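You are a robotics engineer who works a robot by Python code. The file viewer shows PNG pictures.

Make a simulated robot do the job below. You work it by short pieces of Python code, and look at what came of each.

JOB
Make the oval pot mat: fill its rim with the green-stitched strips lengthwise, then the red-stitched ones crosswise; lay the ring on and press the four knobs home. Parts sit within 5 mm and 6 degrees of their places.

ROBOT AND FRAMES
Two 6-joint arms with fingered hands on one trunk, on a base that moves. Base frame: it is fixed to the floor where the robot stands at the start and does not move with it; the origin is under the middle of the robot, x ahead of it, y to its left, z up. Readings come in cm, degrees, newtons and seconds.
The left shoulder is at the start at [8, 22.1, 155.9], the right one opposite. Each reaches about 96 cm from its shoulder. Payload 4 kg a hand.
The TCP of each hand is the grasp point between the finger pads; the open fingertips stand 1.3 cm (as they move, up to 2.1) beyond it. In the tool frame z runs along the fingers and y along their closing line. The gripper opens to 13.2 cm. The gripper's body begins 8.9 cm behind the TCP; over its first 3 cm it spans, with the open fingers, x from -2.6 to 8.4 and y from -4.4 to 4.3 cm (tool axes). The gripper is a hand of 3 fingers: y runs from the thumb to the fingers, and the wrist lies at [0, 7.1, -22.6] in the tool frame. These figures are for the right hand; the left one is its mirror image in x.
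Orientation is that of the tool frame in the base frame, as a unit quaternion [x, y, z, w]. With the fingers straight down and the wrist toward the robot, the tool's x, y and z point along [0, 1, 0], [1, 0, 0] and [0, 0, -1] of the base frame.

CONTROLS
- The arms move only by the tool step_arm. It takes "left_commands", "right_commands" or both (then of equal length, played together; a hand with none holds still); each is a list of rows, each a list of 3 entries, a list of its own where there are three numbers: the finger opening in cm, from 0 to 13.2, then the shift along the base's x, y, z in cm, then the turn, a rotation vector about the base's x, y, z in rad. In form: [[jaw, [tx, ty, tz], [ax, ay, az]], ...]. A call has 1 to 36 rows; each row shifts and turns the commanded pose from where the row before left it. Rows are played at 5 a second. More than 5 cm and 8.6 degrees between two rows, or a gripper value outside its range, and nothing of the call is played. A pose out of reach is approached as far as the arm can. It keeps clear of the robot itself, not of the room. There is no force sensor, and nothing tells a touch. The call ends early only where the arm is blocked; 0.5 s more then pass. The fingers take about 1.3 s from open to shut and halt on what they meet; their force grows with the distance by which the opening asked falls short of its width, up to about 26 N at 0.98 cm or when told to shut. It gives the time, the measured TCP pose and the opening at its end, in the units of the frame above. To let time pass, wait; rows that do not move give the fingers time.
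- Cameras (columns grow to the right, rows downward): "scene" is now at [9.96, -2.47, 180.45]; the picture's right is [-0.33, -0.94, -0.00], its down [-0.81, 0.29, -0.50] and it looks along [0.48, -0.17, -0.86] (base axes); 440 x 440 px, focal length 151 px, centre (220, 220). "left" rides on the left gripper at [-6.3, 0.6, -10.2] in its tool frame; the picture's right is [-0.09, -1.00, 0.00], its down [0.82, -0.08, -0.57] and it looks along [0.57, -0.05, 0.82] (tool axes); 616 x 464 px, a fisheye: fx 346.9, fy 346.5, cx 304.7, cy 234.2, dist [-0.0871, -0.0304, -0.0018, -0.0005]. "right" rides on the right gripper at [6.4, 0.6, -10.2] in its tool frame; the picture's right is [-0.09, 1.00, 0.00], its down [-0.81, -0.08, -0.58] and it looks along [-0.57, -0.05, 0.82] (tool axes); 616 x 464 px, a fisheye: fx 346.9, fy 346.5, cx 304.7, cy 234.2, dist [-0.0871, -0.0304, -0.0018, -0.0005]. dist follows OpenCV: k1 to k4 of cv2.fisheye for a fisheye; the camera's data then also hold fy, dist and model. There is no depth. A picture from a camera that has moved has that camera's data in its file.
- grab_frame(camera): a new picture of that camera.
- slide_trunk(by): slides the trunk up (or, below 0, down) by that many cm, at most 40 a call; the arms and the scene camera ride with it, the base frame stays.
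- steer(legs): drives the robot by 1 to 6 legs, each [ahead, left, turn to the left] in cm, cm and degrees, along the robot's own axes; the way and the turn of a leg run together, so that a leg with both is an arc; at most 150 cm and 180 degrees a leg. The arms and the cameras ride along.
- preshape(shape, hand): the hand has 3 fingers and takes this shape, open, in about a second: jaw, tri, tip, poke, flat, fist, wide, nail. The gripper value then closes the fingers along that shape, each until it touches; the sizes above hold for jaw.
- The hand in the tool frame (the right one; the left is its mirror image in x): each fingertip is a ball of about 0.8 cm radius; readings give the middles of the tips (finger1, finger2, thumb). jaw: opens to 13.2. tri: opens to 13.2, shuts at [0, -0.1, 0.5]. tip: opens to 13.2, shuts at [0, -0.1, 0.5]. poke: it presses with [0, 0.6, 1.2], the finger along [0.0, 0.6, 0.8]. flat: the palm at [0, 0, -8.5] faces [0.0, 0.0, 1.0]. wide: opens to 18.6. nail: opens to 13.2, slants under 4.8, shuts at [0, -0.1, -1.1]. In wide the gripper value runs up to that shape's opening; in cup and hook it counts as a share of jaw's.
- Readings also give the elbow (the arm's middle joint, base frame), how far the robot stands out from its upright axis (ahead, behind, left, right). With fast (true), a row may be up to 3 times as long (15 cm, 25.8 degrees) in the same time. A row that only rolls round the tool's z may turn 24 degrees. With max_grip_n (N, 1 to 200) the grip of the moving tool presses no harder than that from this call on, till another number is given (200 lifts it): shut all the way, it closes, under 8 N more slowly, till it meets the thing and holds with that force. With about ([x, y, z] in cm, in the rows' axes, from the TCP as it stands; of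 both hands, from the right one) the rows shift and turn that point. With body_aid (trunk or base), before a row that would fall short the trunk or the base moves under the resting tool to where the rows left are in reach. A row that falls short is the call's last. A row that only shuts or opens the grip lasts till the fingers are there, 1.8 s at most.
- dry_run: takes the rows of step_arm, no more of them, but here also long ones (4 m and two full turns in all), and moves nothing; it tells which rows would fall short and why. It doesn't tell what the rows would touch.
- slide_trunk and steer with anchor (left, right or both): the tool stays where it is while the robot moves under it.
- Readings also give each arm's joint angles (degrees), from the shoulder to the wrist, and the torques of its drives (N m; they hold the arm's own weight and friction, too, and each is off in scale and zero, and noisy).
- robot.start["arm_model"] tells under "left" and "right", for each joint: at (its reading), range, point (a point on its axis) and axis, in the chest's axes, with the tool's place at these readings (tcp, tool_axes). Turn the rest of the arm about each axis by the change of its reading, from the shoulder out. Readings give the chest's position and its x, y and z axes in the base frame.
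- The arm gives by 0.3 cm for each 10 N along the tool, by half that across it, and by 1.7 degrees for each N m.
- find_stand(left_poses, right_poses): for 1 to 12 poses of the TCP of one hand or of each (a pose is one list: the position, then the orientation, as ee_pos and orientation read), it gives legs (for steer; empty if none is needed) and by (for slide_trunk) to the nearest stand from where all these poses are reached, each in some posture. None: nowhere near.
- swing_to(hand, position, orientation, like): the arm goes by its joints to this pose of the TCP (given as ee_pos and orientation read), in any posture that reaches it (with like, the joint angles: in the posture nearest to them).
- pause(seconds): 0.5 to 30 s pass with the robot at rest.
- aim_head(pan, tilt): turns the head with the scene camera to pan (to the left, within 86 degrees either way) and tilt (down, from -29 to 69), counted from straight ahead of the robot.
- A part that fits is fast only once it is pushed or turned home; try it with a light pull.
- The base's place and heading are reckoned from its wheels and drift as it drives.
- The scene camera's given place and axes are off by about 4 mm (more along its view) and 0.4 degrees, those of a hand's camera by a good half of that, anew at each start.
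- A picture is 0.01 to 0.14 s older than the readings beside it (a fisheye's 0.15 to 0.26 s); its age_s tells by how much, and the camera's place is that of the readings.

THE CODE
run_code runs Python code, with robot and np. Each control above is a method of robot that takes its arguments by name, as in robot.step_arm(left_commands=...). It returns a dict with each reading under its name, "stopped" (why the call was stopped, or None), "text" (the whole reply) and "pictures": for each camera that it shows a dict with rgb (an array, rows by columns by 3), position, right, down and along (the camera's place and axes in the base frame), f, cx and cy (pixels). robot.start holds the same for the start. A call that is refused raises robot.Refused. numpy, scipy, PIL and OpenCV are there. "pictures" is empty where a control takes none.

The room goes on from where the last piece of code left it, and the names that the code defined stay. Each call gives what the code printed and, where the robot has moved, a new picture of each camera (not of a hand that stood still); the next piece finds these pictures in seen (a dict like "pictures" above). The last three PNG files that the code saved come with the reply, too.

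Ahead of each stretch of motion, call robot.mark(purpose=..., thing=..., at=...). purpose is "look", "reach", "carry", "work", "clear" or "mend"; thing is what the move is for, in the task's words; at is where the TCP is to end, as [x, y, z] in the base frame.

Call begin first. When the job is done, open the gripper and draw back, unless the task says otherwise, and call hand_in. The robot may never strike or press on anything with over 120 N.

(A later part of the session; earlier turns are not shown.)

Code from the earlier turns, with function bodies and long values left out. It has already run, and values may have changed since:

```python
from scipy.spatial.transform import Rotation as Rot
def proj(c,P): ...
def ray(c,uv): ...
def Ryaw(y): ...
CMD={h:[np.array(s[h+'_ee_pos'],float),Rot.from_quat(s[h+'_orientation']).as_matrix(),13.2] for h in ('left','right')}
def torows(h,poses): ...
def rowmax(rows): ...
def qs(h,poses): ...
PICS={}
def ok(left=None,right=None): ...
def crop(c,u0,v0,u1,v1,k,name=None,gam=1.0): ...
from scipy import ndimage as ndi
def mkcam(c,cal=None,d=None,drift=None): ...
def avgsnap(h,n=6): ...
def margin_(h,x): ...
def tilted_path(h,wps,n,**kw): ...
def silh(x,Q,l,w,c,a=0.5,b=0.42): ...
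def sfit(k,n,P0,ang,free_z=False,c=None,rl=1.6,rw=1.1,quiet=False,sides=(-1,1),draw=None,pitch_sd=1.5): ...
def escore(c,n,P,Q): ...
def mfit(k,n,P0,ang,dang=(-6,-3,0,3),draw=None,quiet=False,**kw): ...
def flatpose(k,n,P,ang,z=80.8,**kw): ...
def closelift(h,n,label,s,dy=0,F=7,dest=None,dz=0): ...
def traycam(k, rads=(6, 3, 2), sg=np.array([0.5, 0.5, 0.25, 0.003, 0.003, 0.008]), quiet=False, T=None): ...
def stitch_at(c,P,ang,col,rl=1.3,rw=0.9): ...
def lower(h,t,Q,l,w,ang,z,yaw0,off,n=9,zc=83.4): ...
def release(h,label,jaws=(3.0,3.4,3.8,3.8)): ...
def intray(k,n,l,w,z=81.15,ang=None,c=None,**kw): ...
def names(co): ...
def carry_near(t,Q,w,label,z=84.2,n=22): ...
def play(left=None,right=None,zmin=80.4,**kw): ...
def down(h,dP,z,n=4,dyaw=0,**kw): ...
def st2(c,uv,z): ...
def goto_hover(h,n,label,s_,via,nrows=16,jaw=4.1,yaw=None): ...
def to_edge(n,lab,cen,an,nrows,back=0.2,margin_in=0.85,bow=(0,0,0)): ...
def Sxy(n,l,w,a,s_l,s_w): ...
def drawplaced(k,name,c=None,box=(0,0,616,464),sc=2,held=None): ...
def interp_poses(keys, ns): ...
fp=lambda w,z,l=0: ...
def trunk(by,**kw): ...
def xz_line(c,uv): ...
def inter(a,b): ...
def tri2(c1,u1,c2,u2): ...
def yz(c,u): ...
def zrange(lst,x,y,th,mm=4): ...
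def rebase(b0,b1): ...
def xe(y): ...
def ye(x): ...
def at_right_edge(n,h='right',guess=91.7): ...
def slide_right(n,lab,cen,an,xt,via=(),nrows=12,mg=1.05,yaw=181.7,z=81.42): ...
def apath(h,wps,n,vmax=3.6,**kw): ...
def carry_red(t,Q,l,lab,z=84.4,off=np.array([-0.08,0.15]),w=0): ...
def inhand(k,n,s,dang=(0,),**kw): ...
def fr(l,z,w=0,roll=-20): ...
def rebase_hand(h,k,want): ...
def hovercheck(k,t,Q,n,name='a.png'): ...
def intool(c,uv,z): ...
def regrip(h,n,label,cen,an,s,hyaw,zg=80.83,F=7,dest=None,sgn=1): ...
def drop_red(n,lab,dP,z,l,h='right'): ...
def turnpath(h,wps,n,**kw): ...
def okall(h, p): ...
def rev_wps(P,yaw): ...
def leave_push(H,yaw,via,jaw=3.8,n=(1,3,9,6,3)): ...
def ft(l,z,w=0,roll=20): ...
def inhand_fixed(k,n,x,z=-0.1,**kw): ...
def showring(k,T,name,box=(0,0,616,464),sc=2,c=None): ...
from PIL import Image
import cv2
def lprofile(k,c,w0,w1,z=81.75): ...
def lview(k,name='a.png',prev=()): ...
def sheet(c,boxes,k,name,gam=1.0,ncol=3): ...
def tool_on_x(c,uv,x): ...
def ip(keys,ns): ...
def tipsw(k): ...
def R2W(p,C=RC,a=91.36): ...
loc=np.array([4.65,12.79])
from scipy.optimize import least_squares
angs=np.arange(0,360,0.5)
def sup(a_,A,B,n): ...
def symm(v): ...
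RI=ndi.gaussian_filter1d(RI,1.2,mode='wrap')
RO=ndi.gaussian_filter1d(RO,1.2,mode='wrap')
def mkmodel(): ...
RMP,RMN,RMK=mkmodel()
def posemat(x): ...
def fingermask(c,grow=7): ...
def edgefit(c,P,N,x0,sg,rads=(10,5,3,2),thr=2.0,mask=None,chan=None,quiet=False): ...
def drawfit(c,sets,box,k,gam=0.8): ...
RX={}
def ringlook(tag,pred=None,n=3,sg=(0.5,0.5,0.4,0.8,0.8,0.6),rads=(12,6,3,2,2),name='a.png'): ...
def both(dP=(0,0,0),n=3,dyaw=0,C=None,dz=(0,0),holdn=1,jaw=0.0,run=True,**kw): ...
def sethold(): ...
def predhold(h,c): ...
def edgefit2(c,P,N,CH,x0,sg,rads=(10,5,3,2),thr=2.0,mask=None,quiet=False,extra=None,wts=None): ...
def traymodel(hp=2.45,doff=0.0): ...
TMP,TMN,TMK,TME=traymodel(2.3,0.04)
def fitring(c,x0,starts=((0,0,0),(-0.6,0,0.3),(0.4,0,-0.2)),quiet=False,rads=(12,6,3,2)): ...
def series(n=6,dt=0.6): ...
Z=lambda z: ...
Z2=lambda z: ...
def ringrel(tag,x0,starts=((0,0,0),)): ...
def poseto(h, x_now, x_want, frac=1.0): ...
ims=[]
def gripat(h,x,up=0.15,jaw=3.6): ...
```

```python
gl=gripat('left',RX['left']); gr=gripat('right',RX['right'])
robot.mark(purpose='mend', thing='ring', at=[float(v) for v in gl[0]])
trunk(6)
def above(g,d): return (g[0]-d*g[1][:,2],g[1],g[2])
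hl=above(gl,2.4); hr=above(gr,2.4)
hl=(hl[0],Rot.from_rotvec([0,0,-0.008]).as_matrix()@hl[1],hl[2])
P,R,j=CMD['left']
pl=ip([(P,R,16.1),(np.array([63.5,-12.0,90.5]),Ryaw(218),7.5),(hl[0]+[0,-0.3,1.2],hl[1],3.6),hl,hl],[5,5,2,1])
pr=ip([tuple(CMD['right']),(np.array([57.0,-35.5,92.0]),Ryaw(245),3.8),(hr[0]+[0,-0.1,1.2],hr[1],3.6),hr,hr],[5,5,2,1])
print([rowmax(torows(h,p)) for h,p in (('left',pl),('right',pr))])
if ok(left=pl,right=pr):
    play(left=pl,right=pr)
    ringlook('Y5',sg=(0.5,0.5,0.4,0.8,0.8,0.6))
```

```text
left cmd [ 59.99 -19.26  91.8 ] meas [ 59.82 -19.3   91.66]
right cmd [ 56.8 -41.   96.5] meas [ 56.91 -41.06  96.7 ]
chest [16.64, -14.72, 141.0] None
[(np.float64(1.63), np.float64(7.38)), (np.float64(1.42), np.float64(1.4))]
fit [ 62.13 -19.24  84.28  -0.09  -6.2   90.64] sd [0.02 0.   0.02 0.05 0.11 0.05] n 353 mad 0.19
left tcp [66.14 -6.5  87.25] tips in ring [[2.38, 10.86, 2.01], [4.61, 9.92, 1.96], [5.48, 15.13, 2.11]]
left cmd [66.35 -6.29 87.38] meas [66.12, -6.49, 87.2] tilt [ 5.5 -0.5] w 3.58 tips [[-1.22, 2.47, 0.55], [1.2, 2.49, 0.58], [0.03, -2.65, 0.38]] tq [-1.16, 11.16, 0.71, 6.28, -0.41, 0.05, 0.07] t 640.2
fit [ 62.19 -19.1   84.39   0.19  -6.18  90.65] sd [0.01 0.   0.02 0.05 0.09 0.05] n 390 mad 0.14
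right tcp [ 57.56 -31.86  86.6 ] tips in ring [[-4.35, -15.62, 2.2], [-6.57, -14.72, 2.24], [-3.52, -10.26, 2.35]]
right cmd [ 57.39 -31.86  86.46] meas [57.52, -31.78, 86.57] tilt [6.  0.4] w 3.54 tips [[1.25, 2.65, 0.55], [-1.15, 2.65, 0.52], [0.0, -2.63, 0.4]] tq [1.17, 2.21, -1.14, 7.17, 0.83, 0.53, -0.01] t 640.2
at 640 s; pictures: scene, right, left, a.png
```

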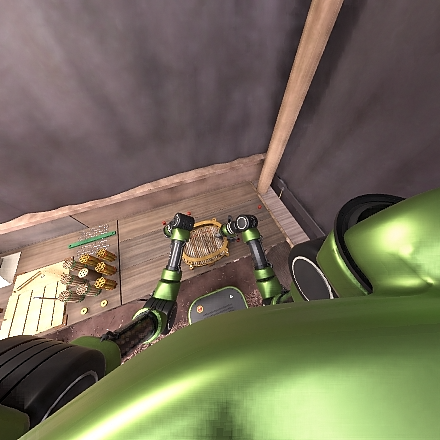

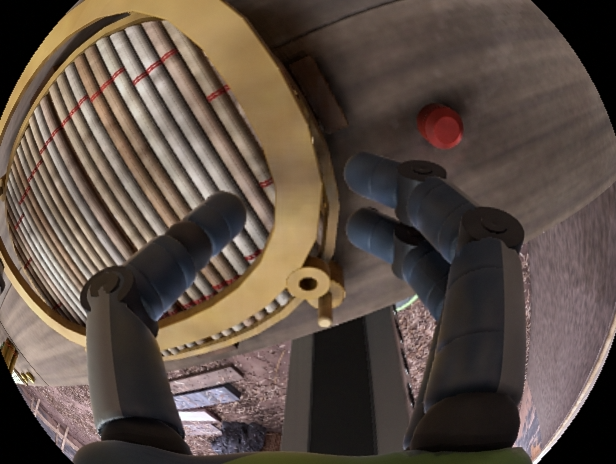

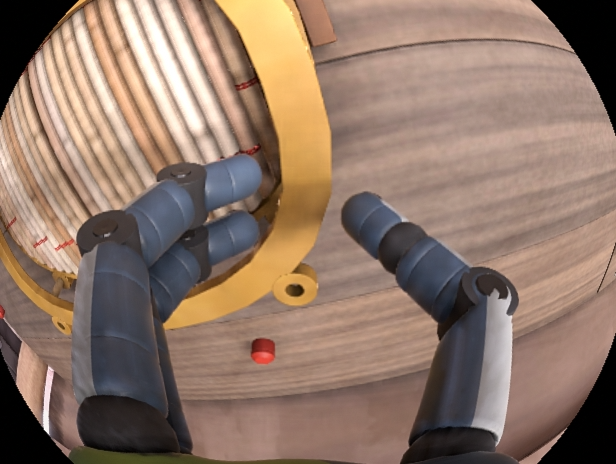

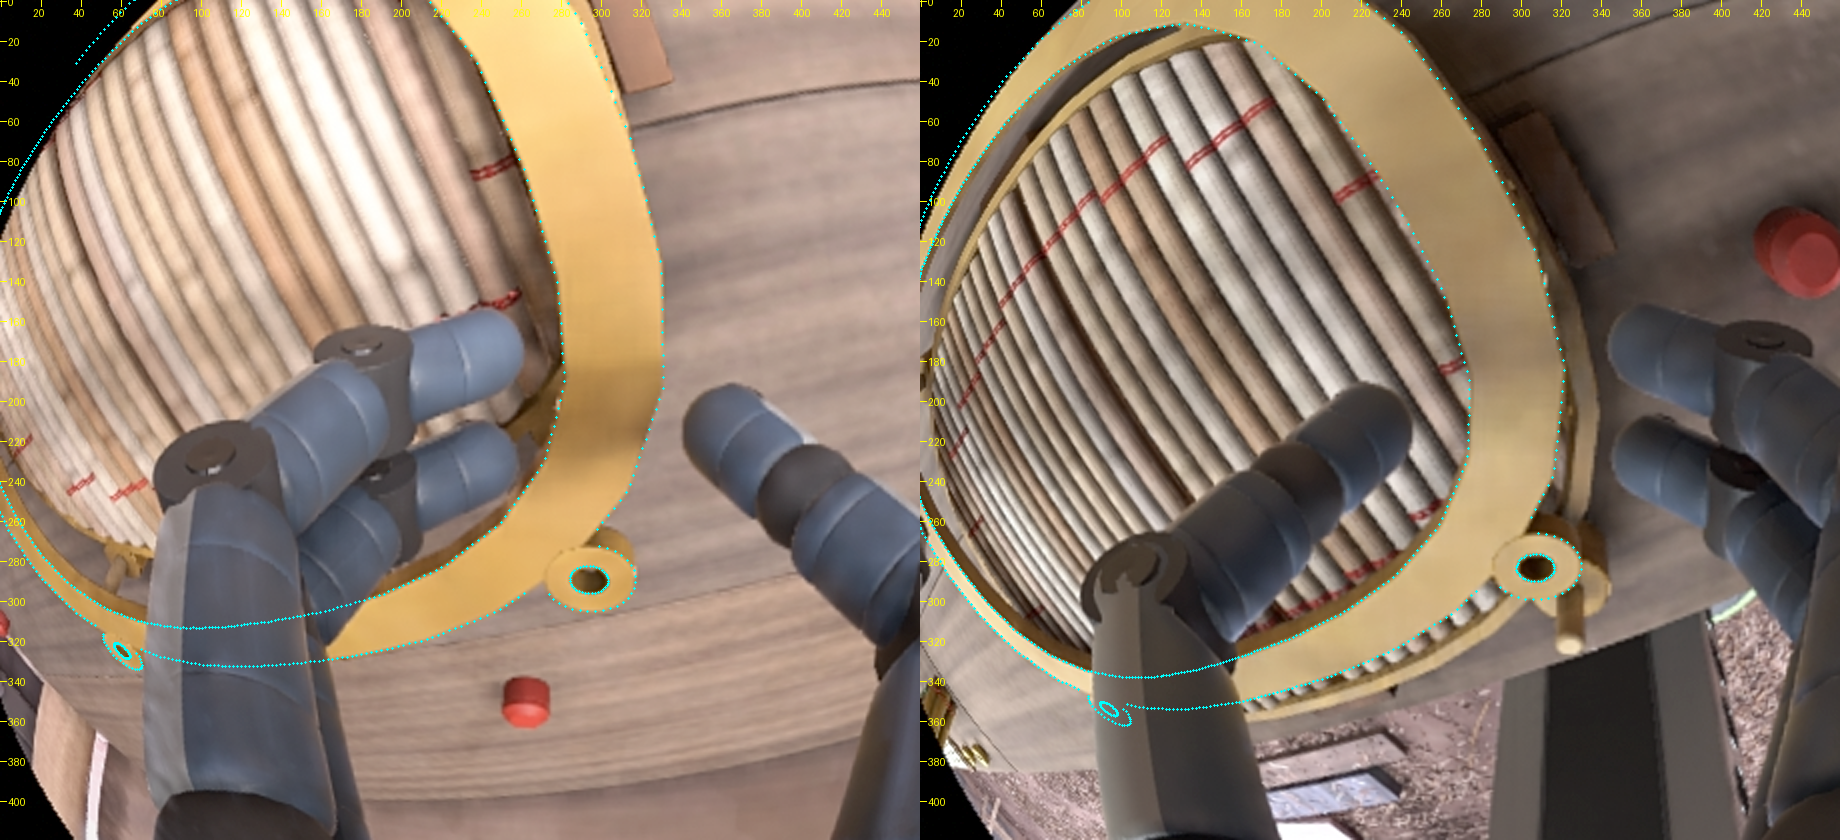

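```python
Q=posemat(RX['left'])
tl=(CMD['left'][0]+Q@[0.21,-0.09,-2.43],CMD['left'][1],3.4); tr=(CMD['right'][0]+Q@[-0.05,0.11,-2.66],Rot.from_rotvec(np.radians(0.8)*np.array([0.93,-0.37,0])*-1).as_matrix()@CMD['right'][1],3.4)
print(tr[1]@[0,-2.6,0.4], tr[1]@[0,2.6,0.53], CMD['right'][1]@[0,-2.6,0.4], CMD['right'][1]@[0,2.6,0.53])
pl=ip([tuple(CMD['left']),tl,tl],[4,1]); pr=ip([tuple(CMD['right']),tr,tr],[4,1])
play(left=pl,right=pr)
ringlook('Y6',sg=(0.3,0.3,0.3,0.5,0.5,0.5))
```

```text
[ 0.99981407  2.41228231 -0.31822302] [-0.90364645 -2.41995161 -0.60675967] [ 1.00136376  2.41617747 -0.28170383] [-0.90041869 -2.41183862 -0.64279131]
fit [ 62.22 -19.16  84.22  -0.11  -6.35  90.65] sd [0.01 0.   0.02 0.04 0.1  0.05] n 339 mad 0.18
left tcp [66.67 -6.54 84.78] tips in ring [[2.56, 10.74, -0.43], [4.79, 9.8, -0.49], [5.66, 15.01, -0.34]]
left cmd [66.82 -6.38 84.99] meas [66.71, -6.52, 84.73] tilt [ 5.5 -0.5] w 3.53 tips [[-1.22, 2.47, 0.55], [1.2, 2.49, 0.58], [0.03, -2.65, 0.38]] tq [-1.55, 11.44, 0.58, 6.14, -0.57, 0.06, 0.03] t 641.7
fit [ 62.17 -19.06  84.38   0.05  -6.23  90.65] sd [0.01 0.   0.02 0.04 0.09 0.05] n 374 mad 0.18
right tcp [ 57.7  -31.69  83.97] tips in ring [[-4.48, -15.3, -0.32], [-6.66, -14.43, -0.45], [-3.72, -10.22, -0.27]]
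right cmd [ 57.63 -31.75  83.81] meas [57.67, -31.64, 84.04] tilt [ 6.2 -0.4] w 3.4 tips [[1.16, 2.47, 0.44], [-1.19, 2.48, 0.56], [-0.04, -2.52, 0.35]] tq [0.86, 2.95, -1.13, 7.23, 0.69, 0.52, 0.05] t 641.7
at 642 s; pictures: scene, right, left, a.png
```

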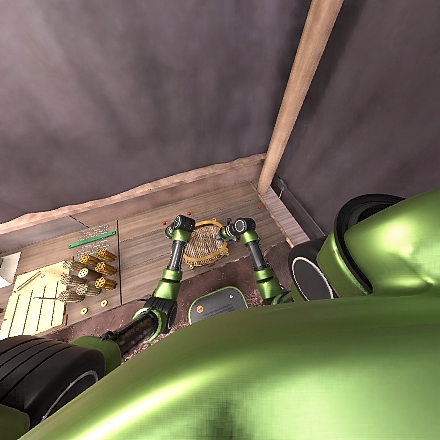

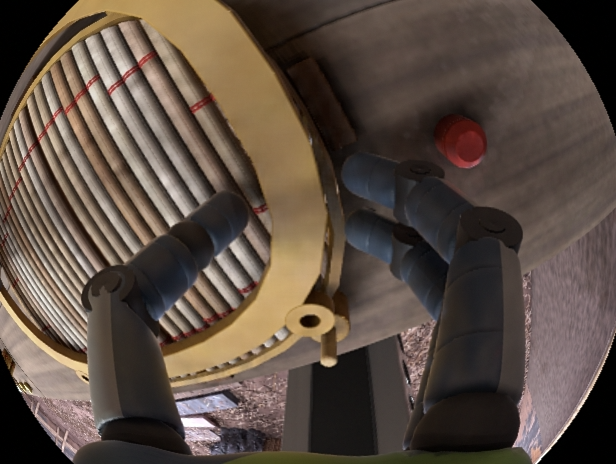

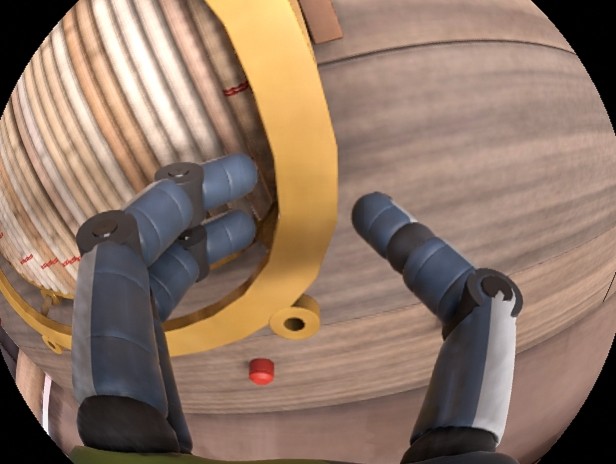

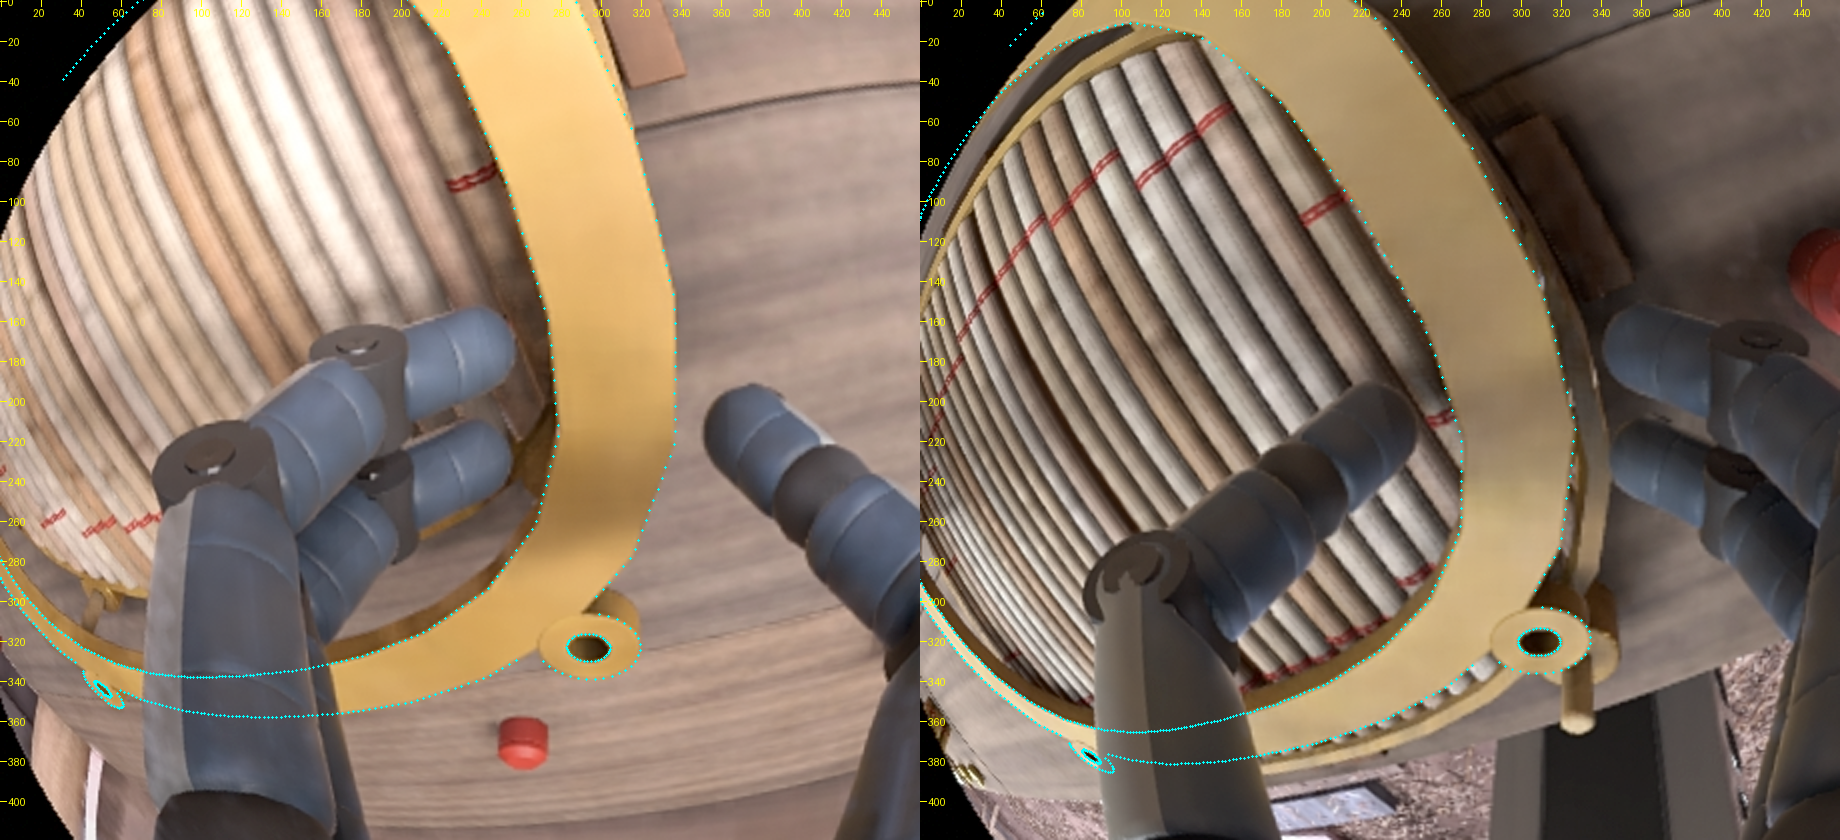

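```python
pl=[(CMD['left'][0].copy(),CMD['left'][1],0.0)]*2; pr=[(CMD['right'][0].copy(),CMD['right'][1],0.0)]*2
play(left=pl,right=pr,max_grip_n=10)
ringlook('Y7',sg=(0.3,0.3,0.3,0.5,0.5,0.5))
```

```text
fit [ 62.28 -19.13  84.32  -0.12  -6.2   90.63] sd [0.01 0.   0.02 0.04 0.11 0.05] n 311 mad 0.18
left tcp [66.68 -6.54 84.76] tips in ring [[2.85, 11.61, -0.47], [5.05, 10.7, -0.51], [5.27, 14.34, -0.37]]
left cmd [66.82 -6.38 84.99] meas [66.71, -6.52, 84.71] tilt [ 5.5 -0.5] w 1.85 tips [[-1.22, 1.5, 0.48], [1.16, 1.51, 0.5], [-0.02, -1.94, 0.33]] tq [-1.52, 11.27, 0.49, 6.46, -0.43, -0.07, 0.02] t 643.1
fit [ 62.17 -19.11  84.47   0.06  -6.15  90.61] sd [0.01 0.   0.02 0.04 0.09 0.04] n 368 mad 0.17
right tcp [ 57.73 -31.68  83.96] tips in ring [[-4.15, -14.51, -0.53], [-6.35, -13.57, -0.53], [-3.99, -11.08, -0.48]]
right cmd [ 57.63 -31.75  83.81] meas [57.7, -31.64, 84.03] tilt [ 6.2 -0.4] w 1.49 tips [[1.16, 1.67, 0.54], [-1.23, 1.62, 0.53], [0.02, -1.57, 0.46]] tq [1.06, 2.52, -1.04, 8.07, 0.74, 0.49, 0.04] t 643.1
at 643 s; pictures: scene, right, left, a.png
```

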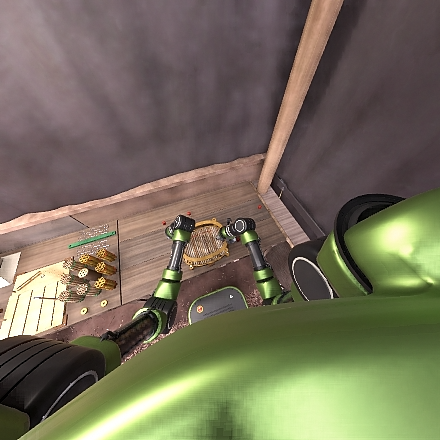

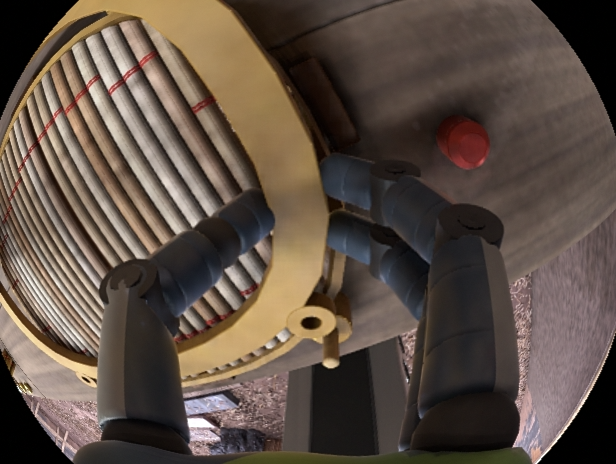

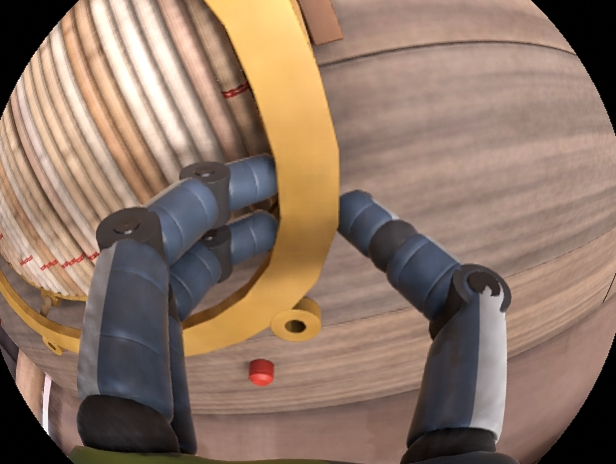

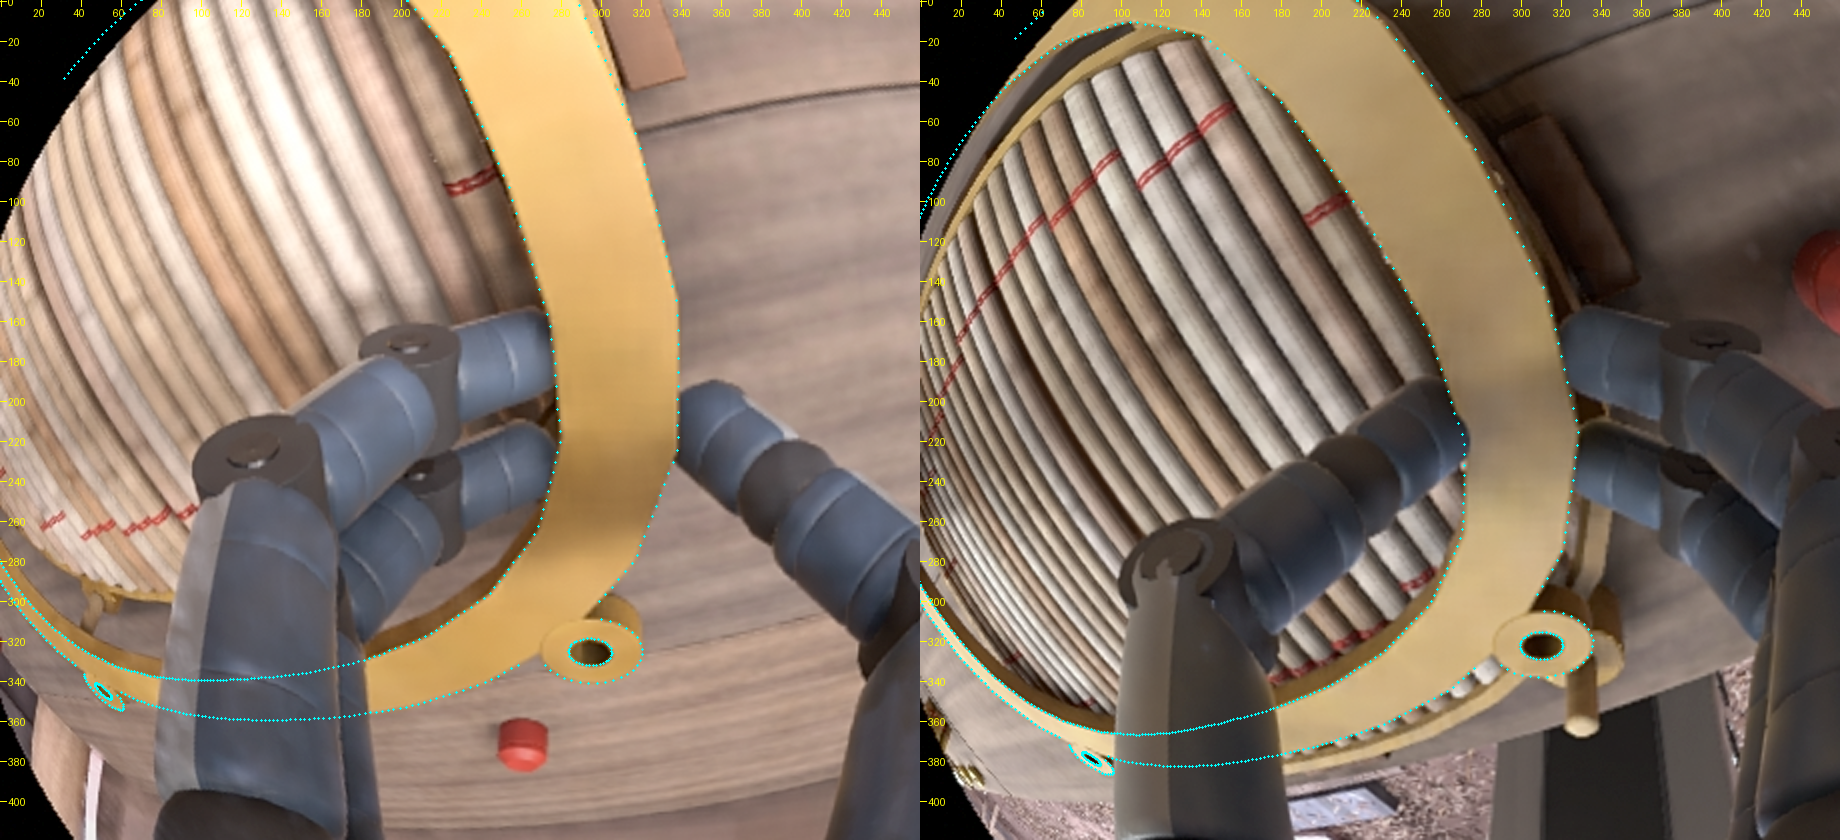

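```python
robot.mark(purpose='carry', thing='ring', at=[55.6,-32.0,83.4])
sethold()
def rigid(xs_,x_now,jaw=0.0):
    out={'left':[],'right':[]}
    for xw in xs_:
        Q=posemat(xw)@posemat(x_now).T
        for h in out:
            P,R,_=CMD[h]; out[h].append((np.array(xw[:3])+Q@(P-x_now[:3]),Q@R,jaw))
    return out
xm=(RX['left']+RX['right'])/2; xt=np.array([60.0,-19.15,85.85,0,0,91.4]); print(xm)
sm=lambda t:np.clip(t,0,1)**2*(3-2*np.clip(t,0,1))
seq=[]
for i in range(1,11):
    t=i/10; a=sm(t/0.6); b=sm((t-0.4)/0.6); w=np.array([b,b,sm(t/0.5),a,a,b]); seq.append(xm+w*(xt-xm))
seq.append(xt)
o=rigid(seq,xm)
if ok(**o):
    play(**o)
    ringlook('Y8',pred=predhold,sg=(0.3,0.3,0.3,1,1,0.6))
    Image.fromarray(np.hstack([np.array(crop(PICS['Y8_'+h],220,230,380,390,6,gam=0.75)) for h in 'lr'])).save('b.png')
```

```text
[ 62.22757577 -19.11724978  84.39484027  -0.02916022  -6.17353533  90.6215594 ]
fit [ 60.2  -19.17  85.81  -0.34  -0.53  91.25] sd [0.01 0.01 0.03 0.05 0.12 0.05] n 300 mad 0.19
left tcp [64.48 -6.5  85.79] tips in ring [[2.85, 11.65, -0.45], [5.05, 10.69, -0.5], [5.25, 14.34, -0.44]]
left cmd [64.46 -6.35 85.94] meas [64.49, -6.52, 85.79] tilt [-0.4 -0.2] w 1.79 tips [[-1.22, 1.5, 0.48], [1.18, 1.56, 0.5], [-0.01, -1.9, 0.44]] tq [-0.73, 12.01, 0.83, 6.4, -0.86, -0.3, 0.0] t 645.4
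fit [ 60.04 -19.06  85.96   0.04   0.11  91.27] sd [0.01 0.01 0.02 0.04 0.09 0.05] n 351 mad 0.19
right tcp [ 55.71 -31.76  85.96] tips in ring [[-4.17, -14.59, -0.52], [-6.37, -13.64, -0.52], [-4.0, -11.16, -0.46]]
right cmd [ 55.54 -31.85  85.77] meas [55.66, -31.76, 86.0] tilt [ 0.1 -0.4] w 1.46 tips [[1.16, 1.67, 0.54], [-1.23, 1.62, 0.53], [0.02, -1.57, 0.46]] tq [1.89, 2.54, -1.11, 7.83, 0.47, 0.25, 0.0] t 645.4
at 645 s; pictures: scene, right, left, a.png, b.png
```

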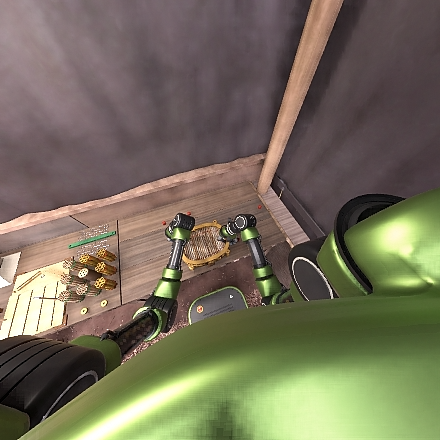

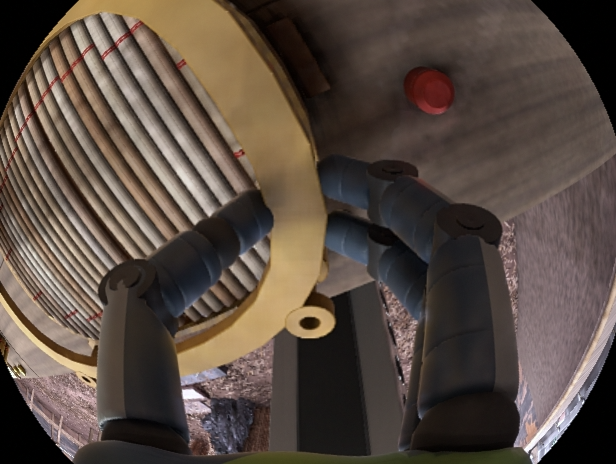

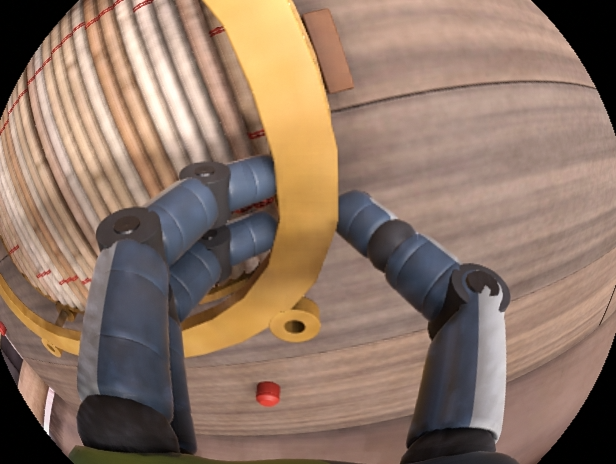

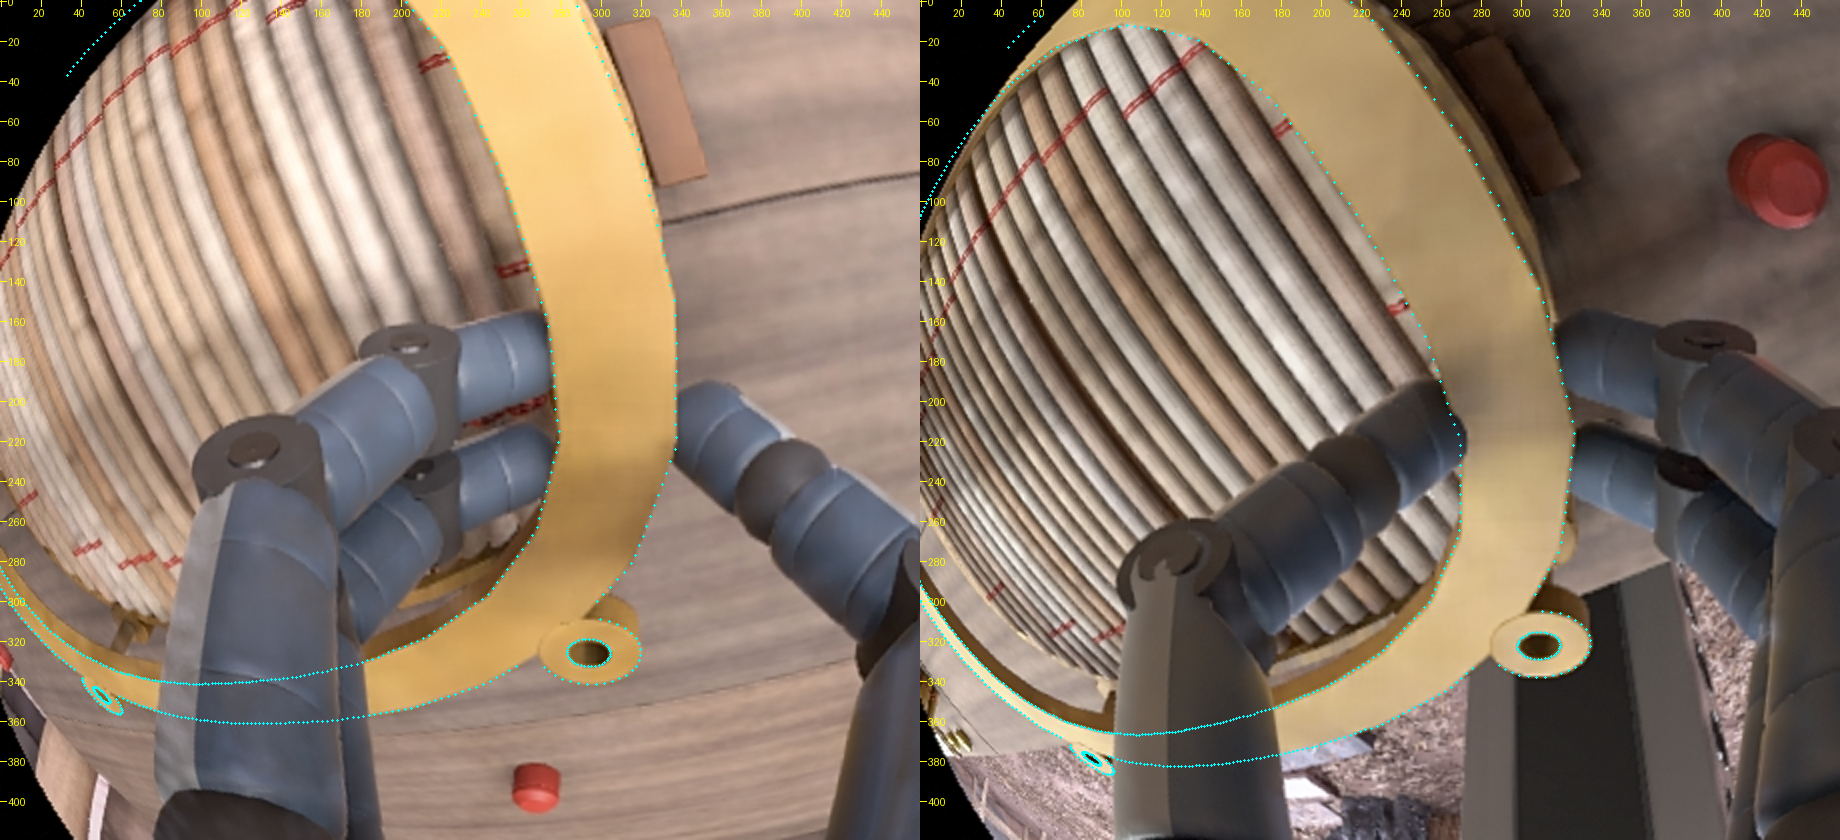

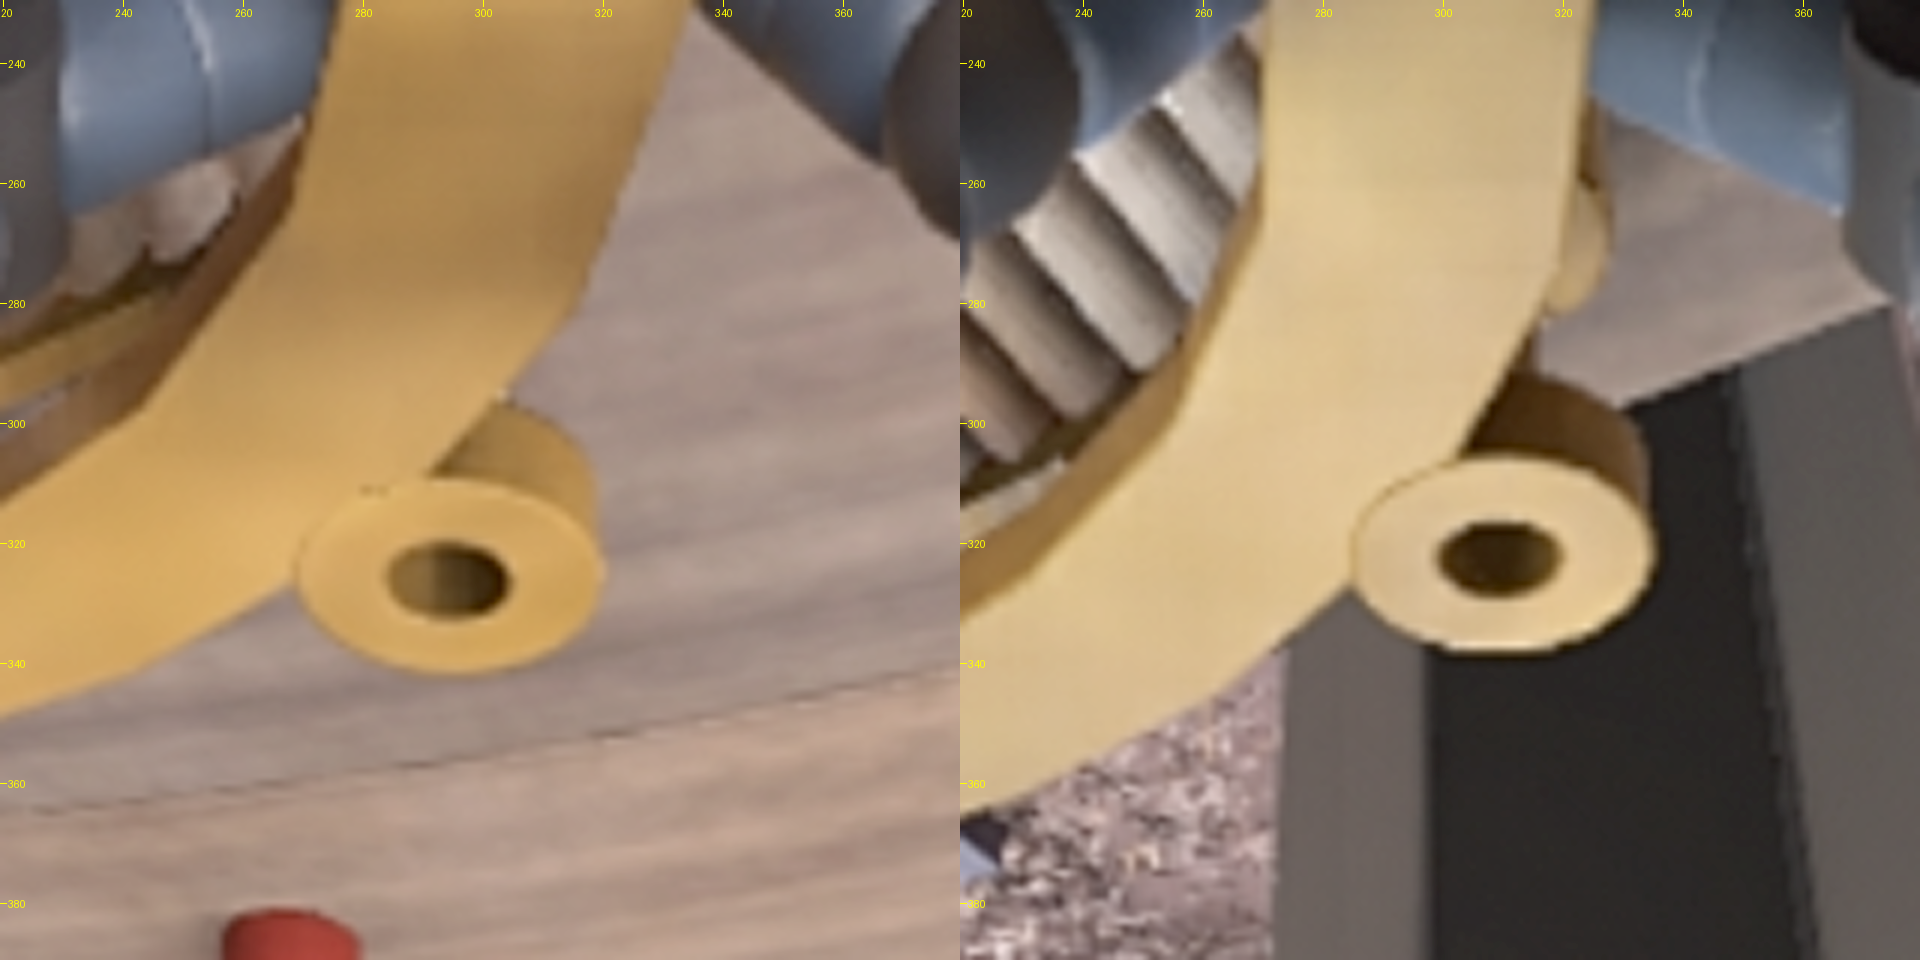

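```python
def camin(c,x):
    Q=posemat(x); o=dict(c); o['position']=Q.T@(c['position']-x[:3])
    for a in ('right','down','along'): o[a]=Q.T@c[a]
    return o
def camout(c,x):
    Q=posemat(x); o=dict(c); o['position']=Q@c['position']+x[:3]
    for a in ('right','down','along'): o[a]=Q@c[a]
    return o
UU,VV=np.meshgrid(np.arange(616.),np.arange(464.)); PIX=np.stack([UU,VV],-1)
def ringmask(cr,grow=0.12):
    # cr: camera in the ring's frame
    d=ray(cr,PIX.reshape(-1,2)); m=np.zeros(len(d),bool)
    for z in (0,-0.28,-0.55,-0.83):
        t=(z-cr['position'][2])/d[:,2]; p=cr['position'][:2]+d[:,:2]*t[:,None]; r=np.hypot(*p.T); a=np.degrees(np.arctan2(p[:,1],p[:,0]))%360
        m|=(t>0)&(((r>np.interp(a,angs,RI)-grow)&(r<np.interp(a,angs,RO)+grow))|(np.hypot(np.abs(p[:,0])-10,np.abs(p[:,1])-10.5)<1.18+grow))
    return ndi.binary_dilation(m.reshape(464,616),iterations=1)
def handmask(c,grow=5):
    a=cv2.GaussianBlur(c['rgb'],(0,0),1.2).astype(int); m=(a[...,2]>a[...,0]-1)|(a.max(2)<16)
    m=ndi.binary_opening(m,iterations=3); m=ndi.binary_closing(m,iterations=6); return ndi.binary_dilation(m,iterations=grow)|(VV>440)
def ringcam(k,x0,**kw):
    c=mkcam(PICS[k]); x,inf=edgefit(c,RMP,RMN,x0,(0.4,0.4,0.4,1,1,0.8),rads=(8,4,2,2),quiet=True); cr=camin(c,x); cr['rm']=ringmask(cr); cr['hm']=handmask(c); cr['x']=x
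    return cr
REST={k:ringcam(k,[62.2,-19.12,84.38,0,-6.2,90.65]) for k in ('Y4_l','Y4_r','Y5_l','Y5_r','Y7_l','Y7_r')}
for k,cr in REST.items(): print(k,cr['x'].round(2))
def trayedges2(ct,mask,rad,thr=2.0):
    # ct: camera in the tray's frame; gives model points, targets and normals
    im=ct['rgb'].astype(np.float32); YS=[im[...,0]-0.6*im[...,2], im[...,1]]; W=TMP; N=TMN
    front=(W-ct['position'])@ct['along']>0.35*np.linalg.norm(W-ct['position'],axis=1)
    uv=np.nan_to_num(proj(ct,W)); tv=proj(ct,W+0.02*np.cross(N,[0,0,1]))-uv; nv=proj(ct,W+0.02*N)-uv
    n=np.c_[tv[:,1],-tv[:,0]]; n/=np.linalg.norm(n,axis=1)[:,None]+1e-9; n*=np.sign((n*nv).sum(1))[:,None]
    okk=front&(uv[:,0]>4)&(uv[:,0]<611)&(uv[:,1]>4)&(uv[:,1]<459)&(np.hypot(uv[:,0]-305,uv[:,1]-234)<303)
    okk[okk]&=~mask[uv[okk,1].round().astype(int),uv[okk,0].round().astype(int)]
    s=np.arange(-rad-2,rad+2.01,0.2); pts=np.nan_to_num(uv[:,None]+s[None,:,None]*n[:,None])
    y=np.where((TMK<10)[:,None],*[ndi.map_coordinates(Y,[pts[...,1],pts[...,0]],order=1,mode='nearest') for Y in YS])
    g=-np.gradient(ndi.gaussian_filter1d(y,3.5,axis=1),0.2,axis=1); g[:,np.abs(s)>rad]=0
    j=np.clip(np.argmax(g*np.exp(-0.5*(s/(1.5*rad))**2),1),1,len(s)-2); ii=np.arange(len(j)); gm=g[ii,j]
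    den=g[ii,j-1]-2*gm+g[ii,j+1]; off=np.clip(np.where(den<-1e-6,0.5*(g[ii,j-1]-g[ii,j+1])/np.minimum(den,-1e-6),0),-2,2)
    okk&=(gm>thr)&(np.abs(s[j])<rad-0.25); tg=uv+(s[j]+0.2*off)[:,None]*n
    return W[okk],tg[okk],n[okk]
def ring_in_tray(crs,x0,sg=(0.3,0.3,0.3,0.5,0.5,0.5),rads=(5,3,2,1.5)):
    x=np.array(x0,float); x0=x.copy(); sg=np.array(sg)
    for rad in rads:
        E=[trayedges2(camout(cr,x),cr['rm']|cr['hm'],rad) for cr in crs]
        def f(x): return np.concatenate([((proj(camout(cr,x),W)-tg)*n).sum(1)/0.6 for cr,(W,tg,n) in zip(crs,E) if len(W)]+[(x-x0)/sg])
        sol=least_squares(f,x,loss='soft_l1',x_scale=sg); x=sol.x
    print('ring in tray',x.round(3),'sd',np.sqrt(np.diag(np.linalg.inv(sol.jac.T@sol.jac))).round(3),[len(e[0]) for e in E],'mad %.2f'%np.median(np.abs(f(x)*0.6)))
    return x,E
XR,E=ring_in_tray(list(REST.values()),[2.2,-0.05,2.4,0,-6.2,89.25])
ring_in_tray([REST['Y4_l']],XR); ring_in_tray([REST['Y4_r']],XR); ring_in_tray([REST['Y5_r'],REST['Y7_r']],XR)
ims=[]
for (k,cr),e in zip(REST.items(),E):
    ct=camout(cr,XR); a=drawfit(ct,[(e[0],'cyan')],(0,0,616,464),1).copy(); a[(cr['rm']|cr['hm'])]//=2; ims.append(a)
Image.fromarray(np.vstack([np.hstack(ims[0::2]),np.hstack(ims[1::2])])).save('a.png')
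```

```text
Y4_l [ 62.19 -19.14  84.36  -0.05  -6.08  90.86]
Y4_r [ 62.12 -19.    84.48   0.18  -6.22  90.76]
Y5_l [ 62.13 -19.24  84.28  -0.09  -6.2   90.64]
Y5_r [ 62.19 -19.1   84.39   0.19  -6.18  90.65]
Y7_l [ 62.28 -19.13  84.32  -0.12  -6.19  90.63]
Y7_r [ 62.17 -19.11  84.47   0.06  -6.14  90.61]
ring in tray [ 2.143 -0.136  2.432  0.032 -5.997 89.356] sd [0.007 0.005 0.004 0.025 0.033 0.028] [242, 233, 61, 211, 52, 125] mad 0.24
ring in tray [ 2.119 -0.084  2.455  0.015 -6.119 89.555] sd [0.016 0.024 0.005 0.069 0.074 0.054] [246] mad 0.14
ring in tray [ 2.131 -0.17   2.404 -0.142 -6.017 89.336] sd [0.01  0.011 0.014 0.078 0.079 0.08 ] [236] mad 0.15
ring in tray [ 2.004  0.028  2.439 -0.629 -6.596 90.05 ] sd [0.019 0.011 0.011 0.062 0.108 0.071] [213, 129] mad 0.27
at 645 s; pictures: a.png
```

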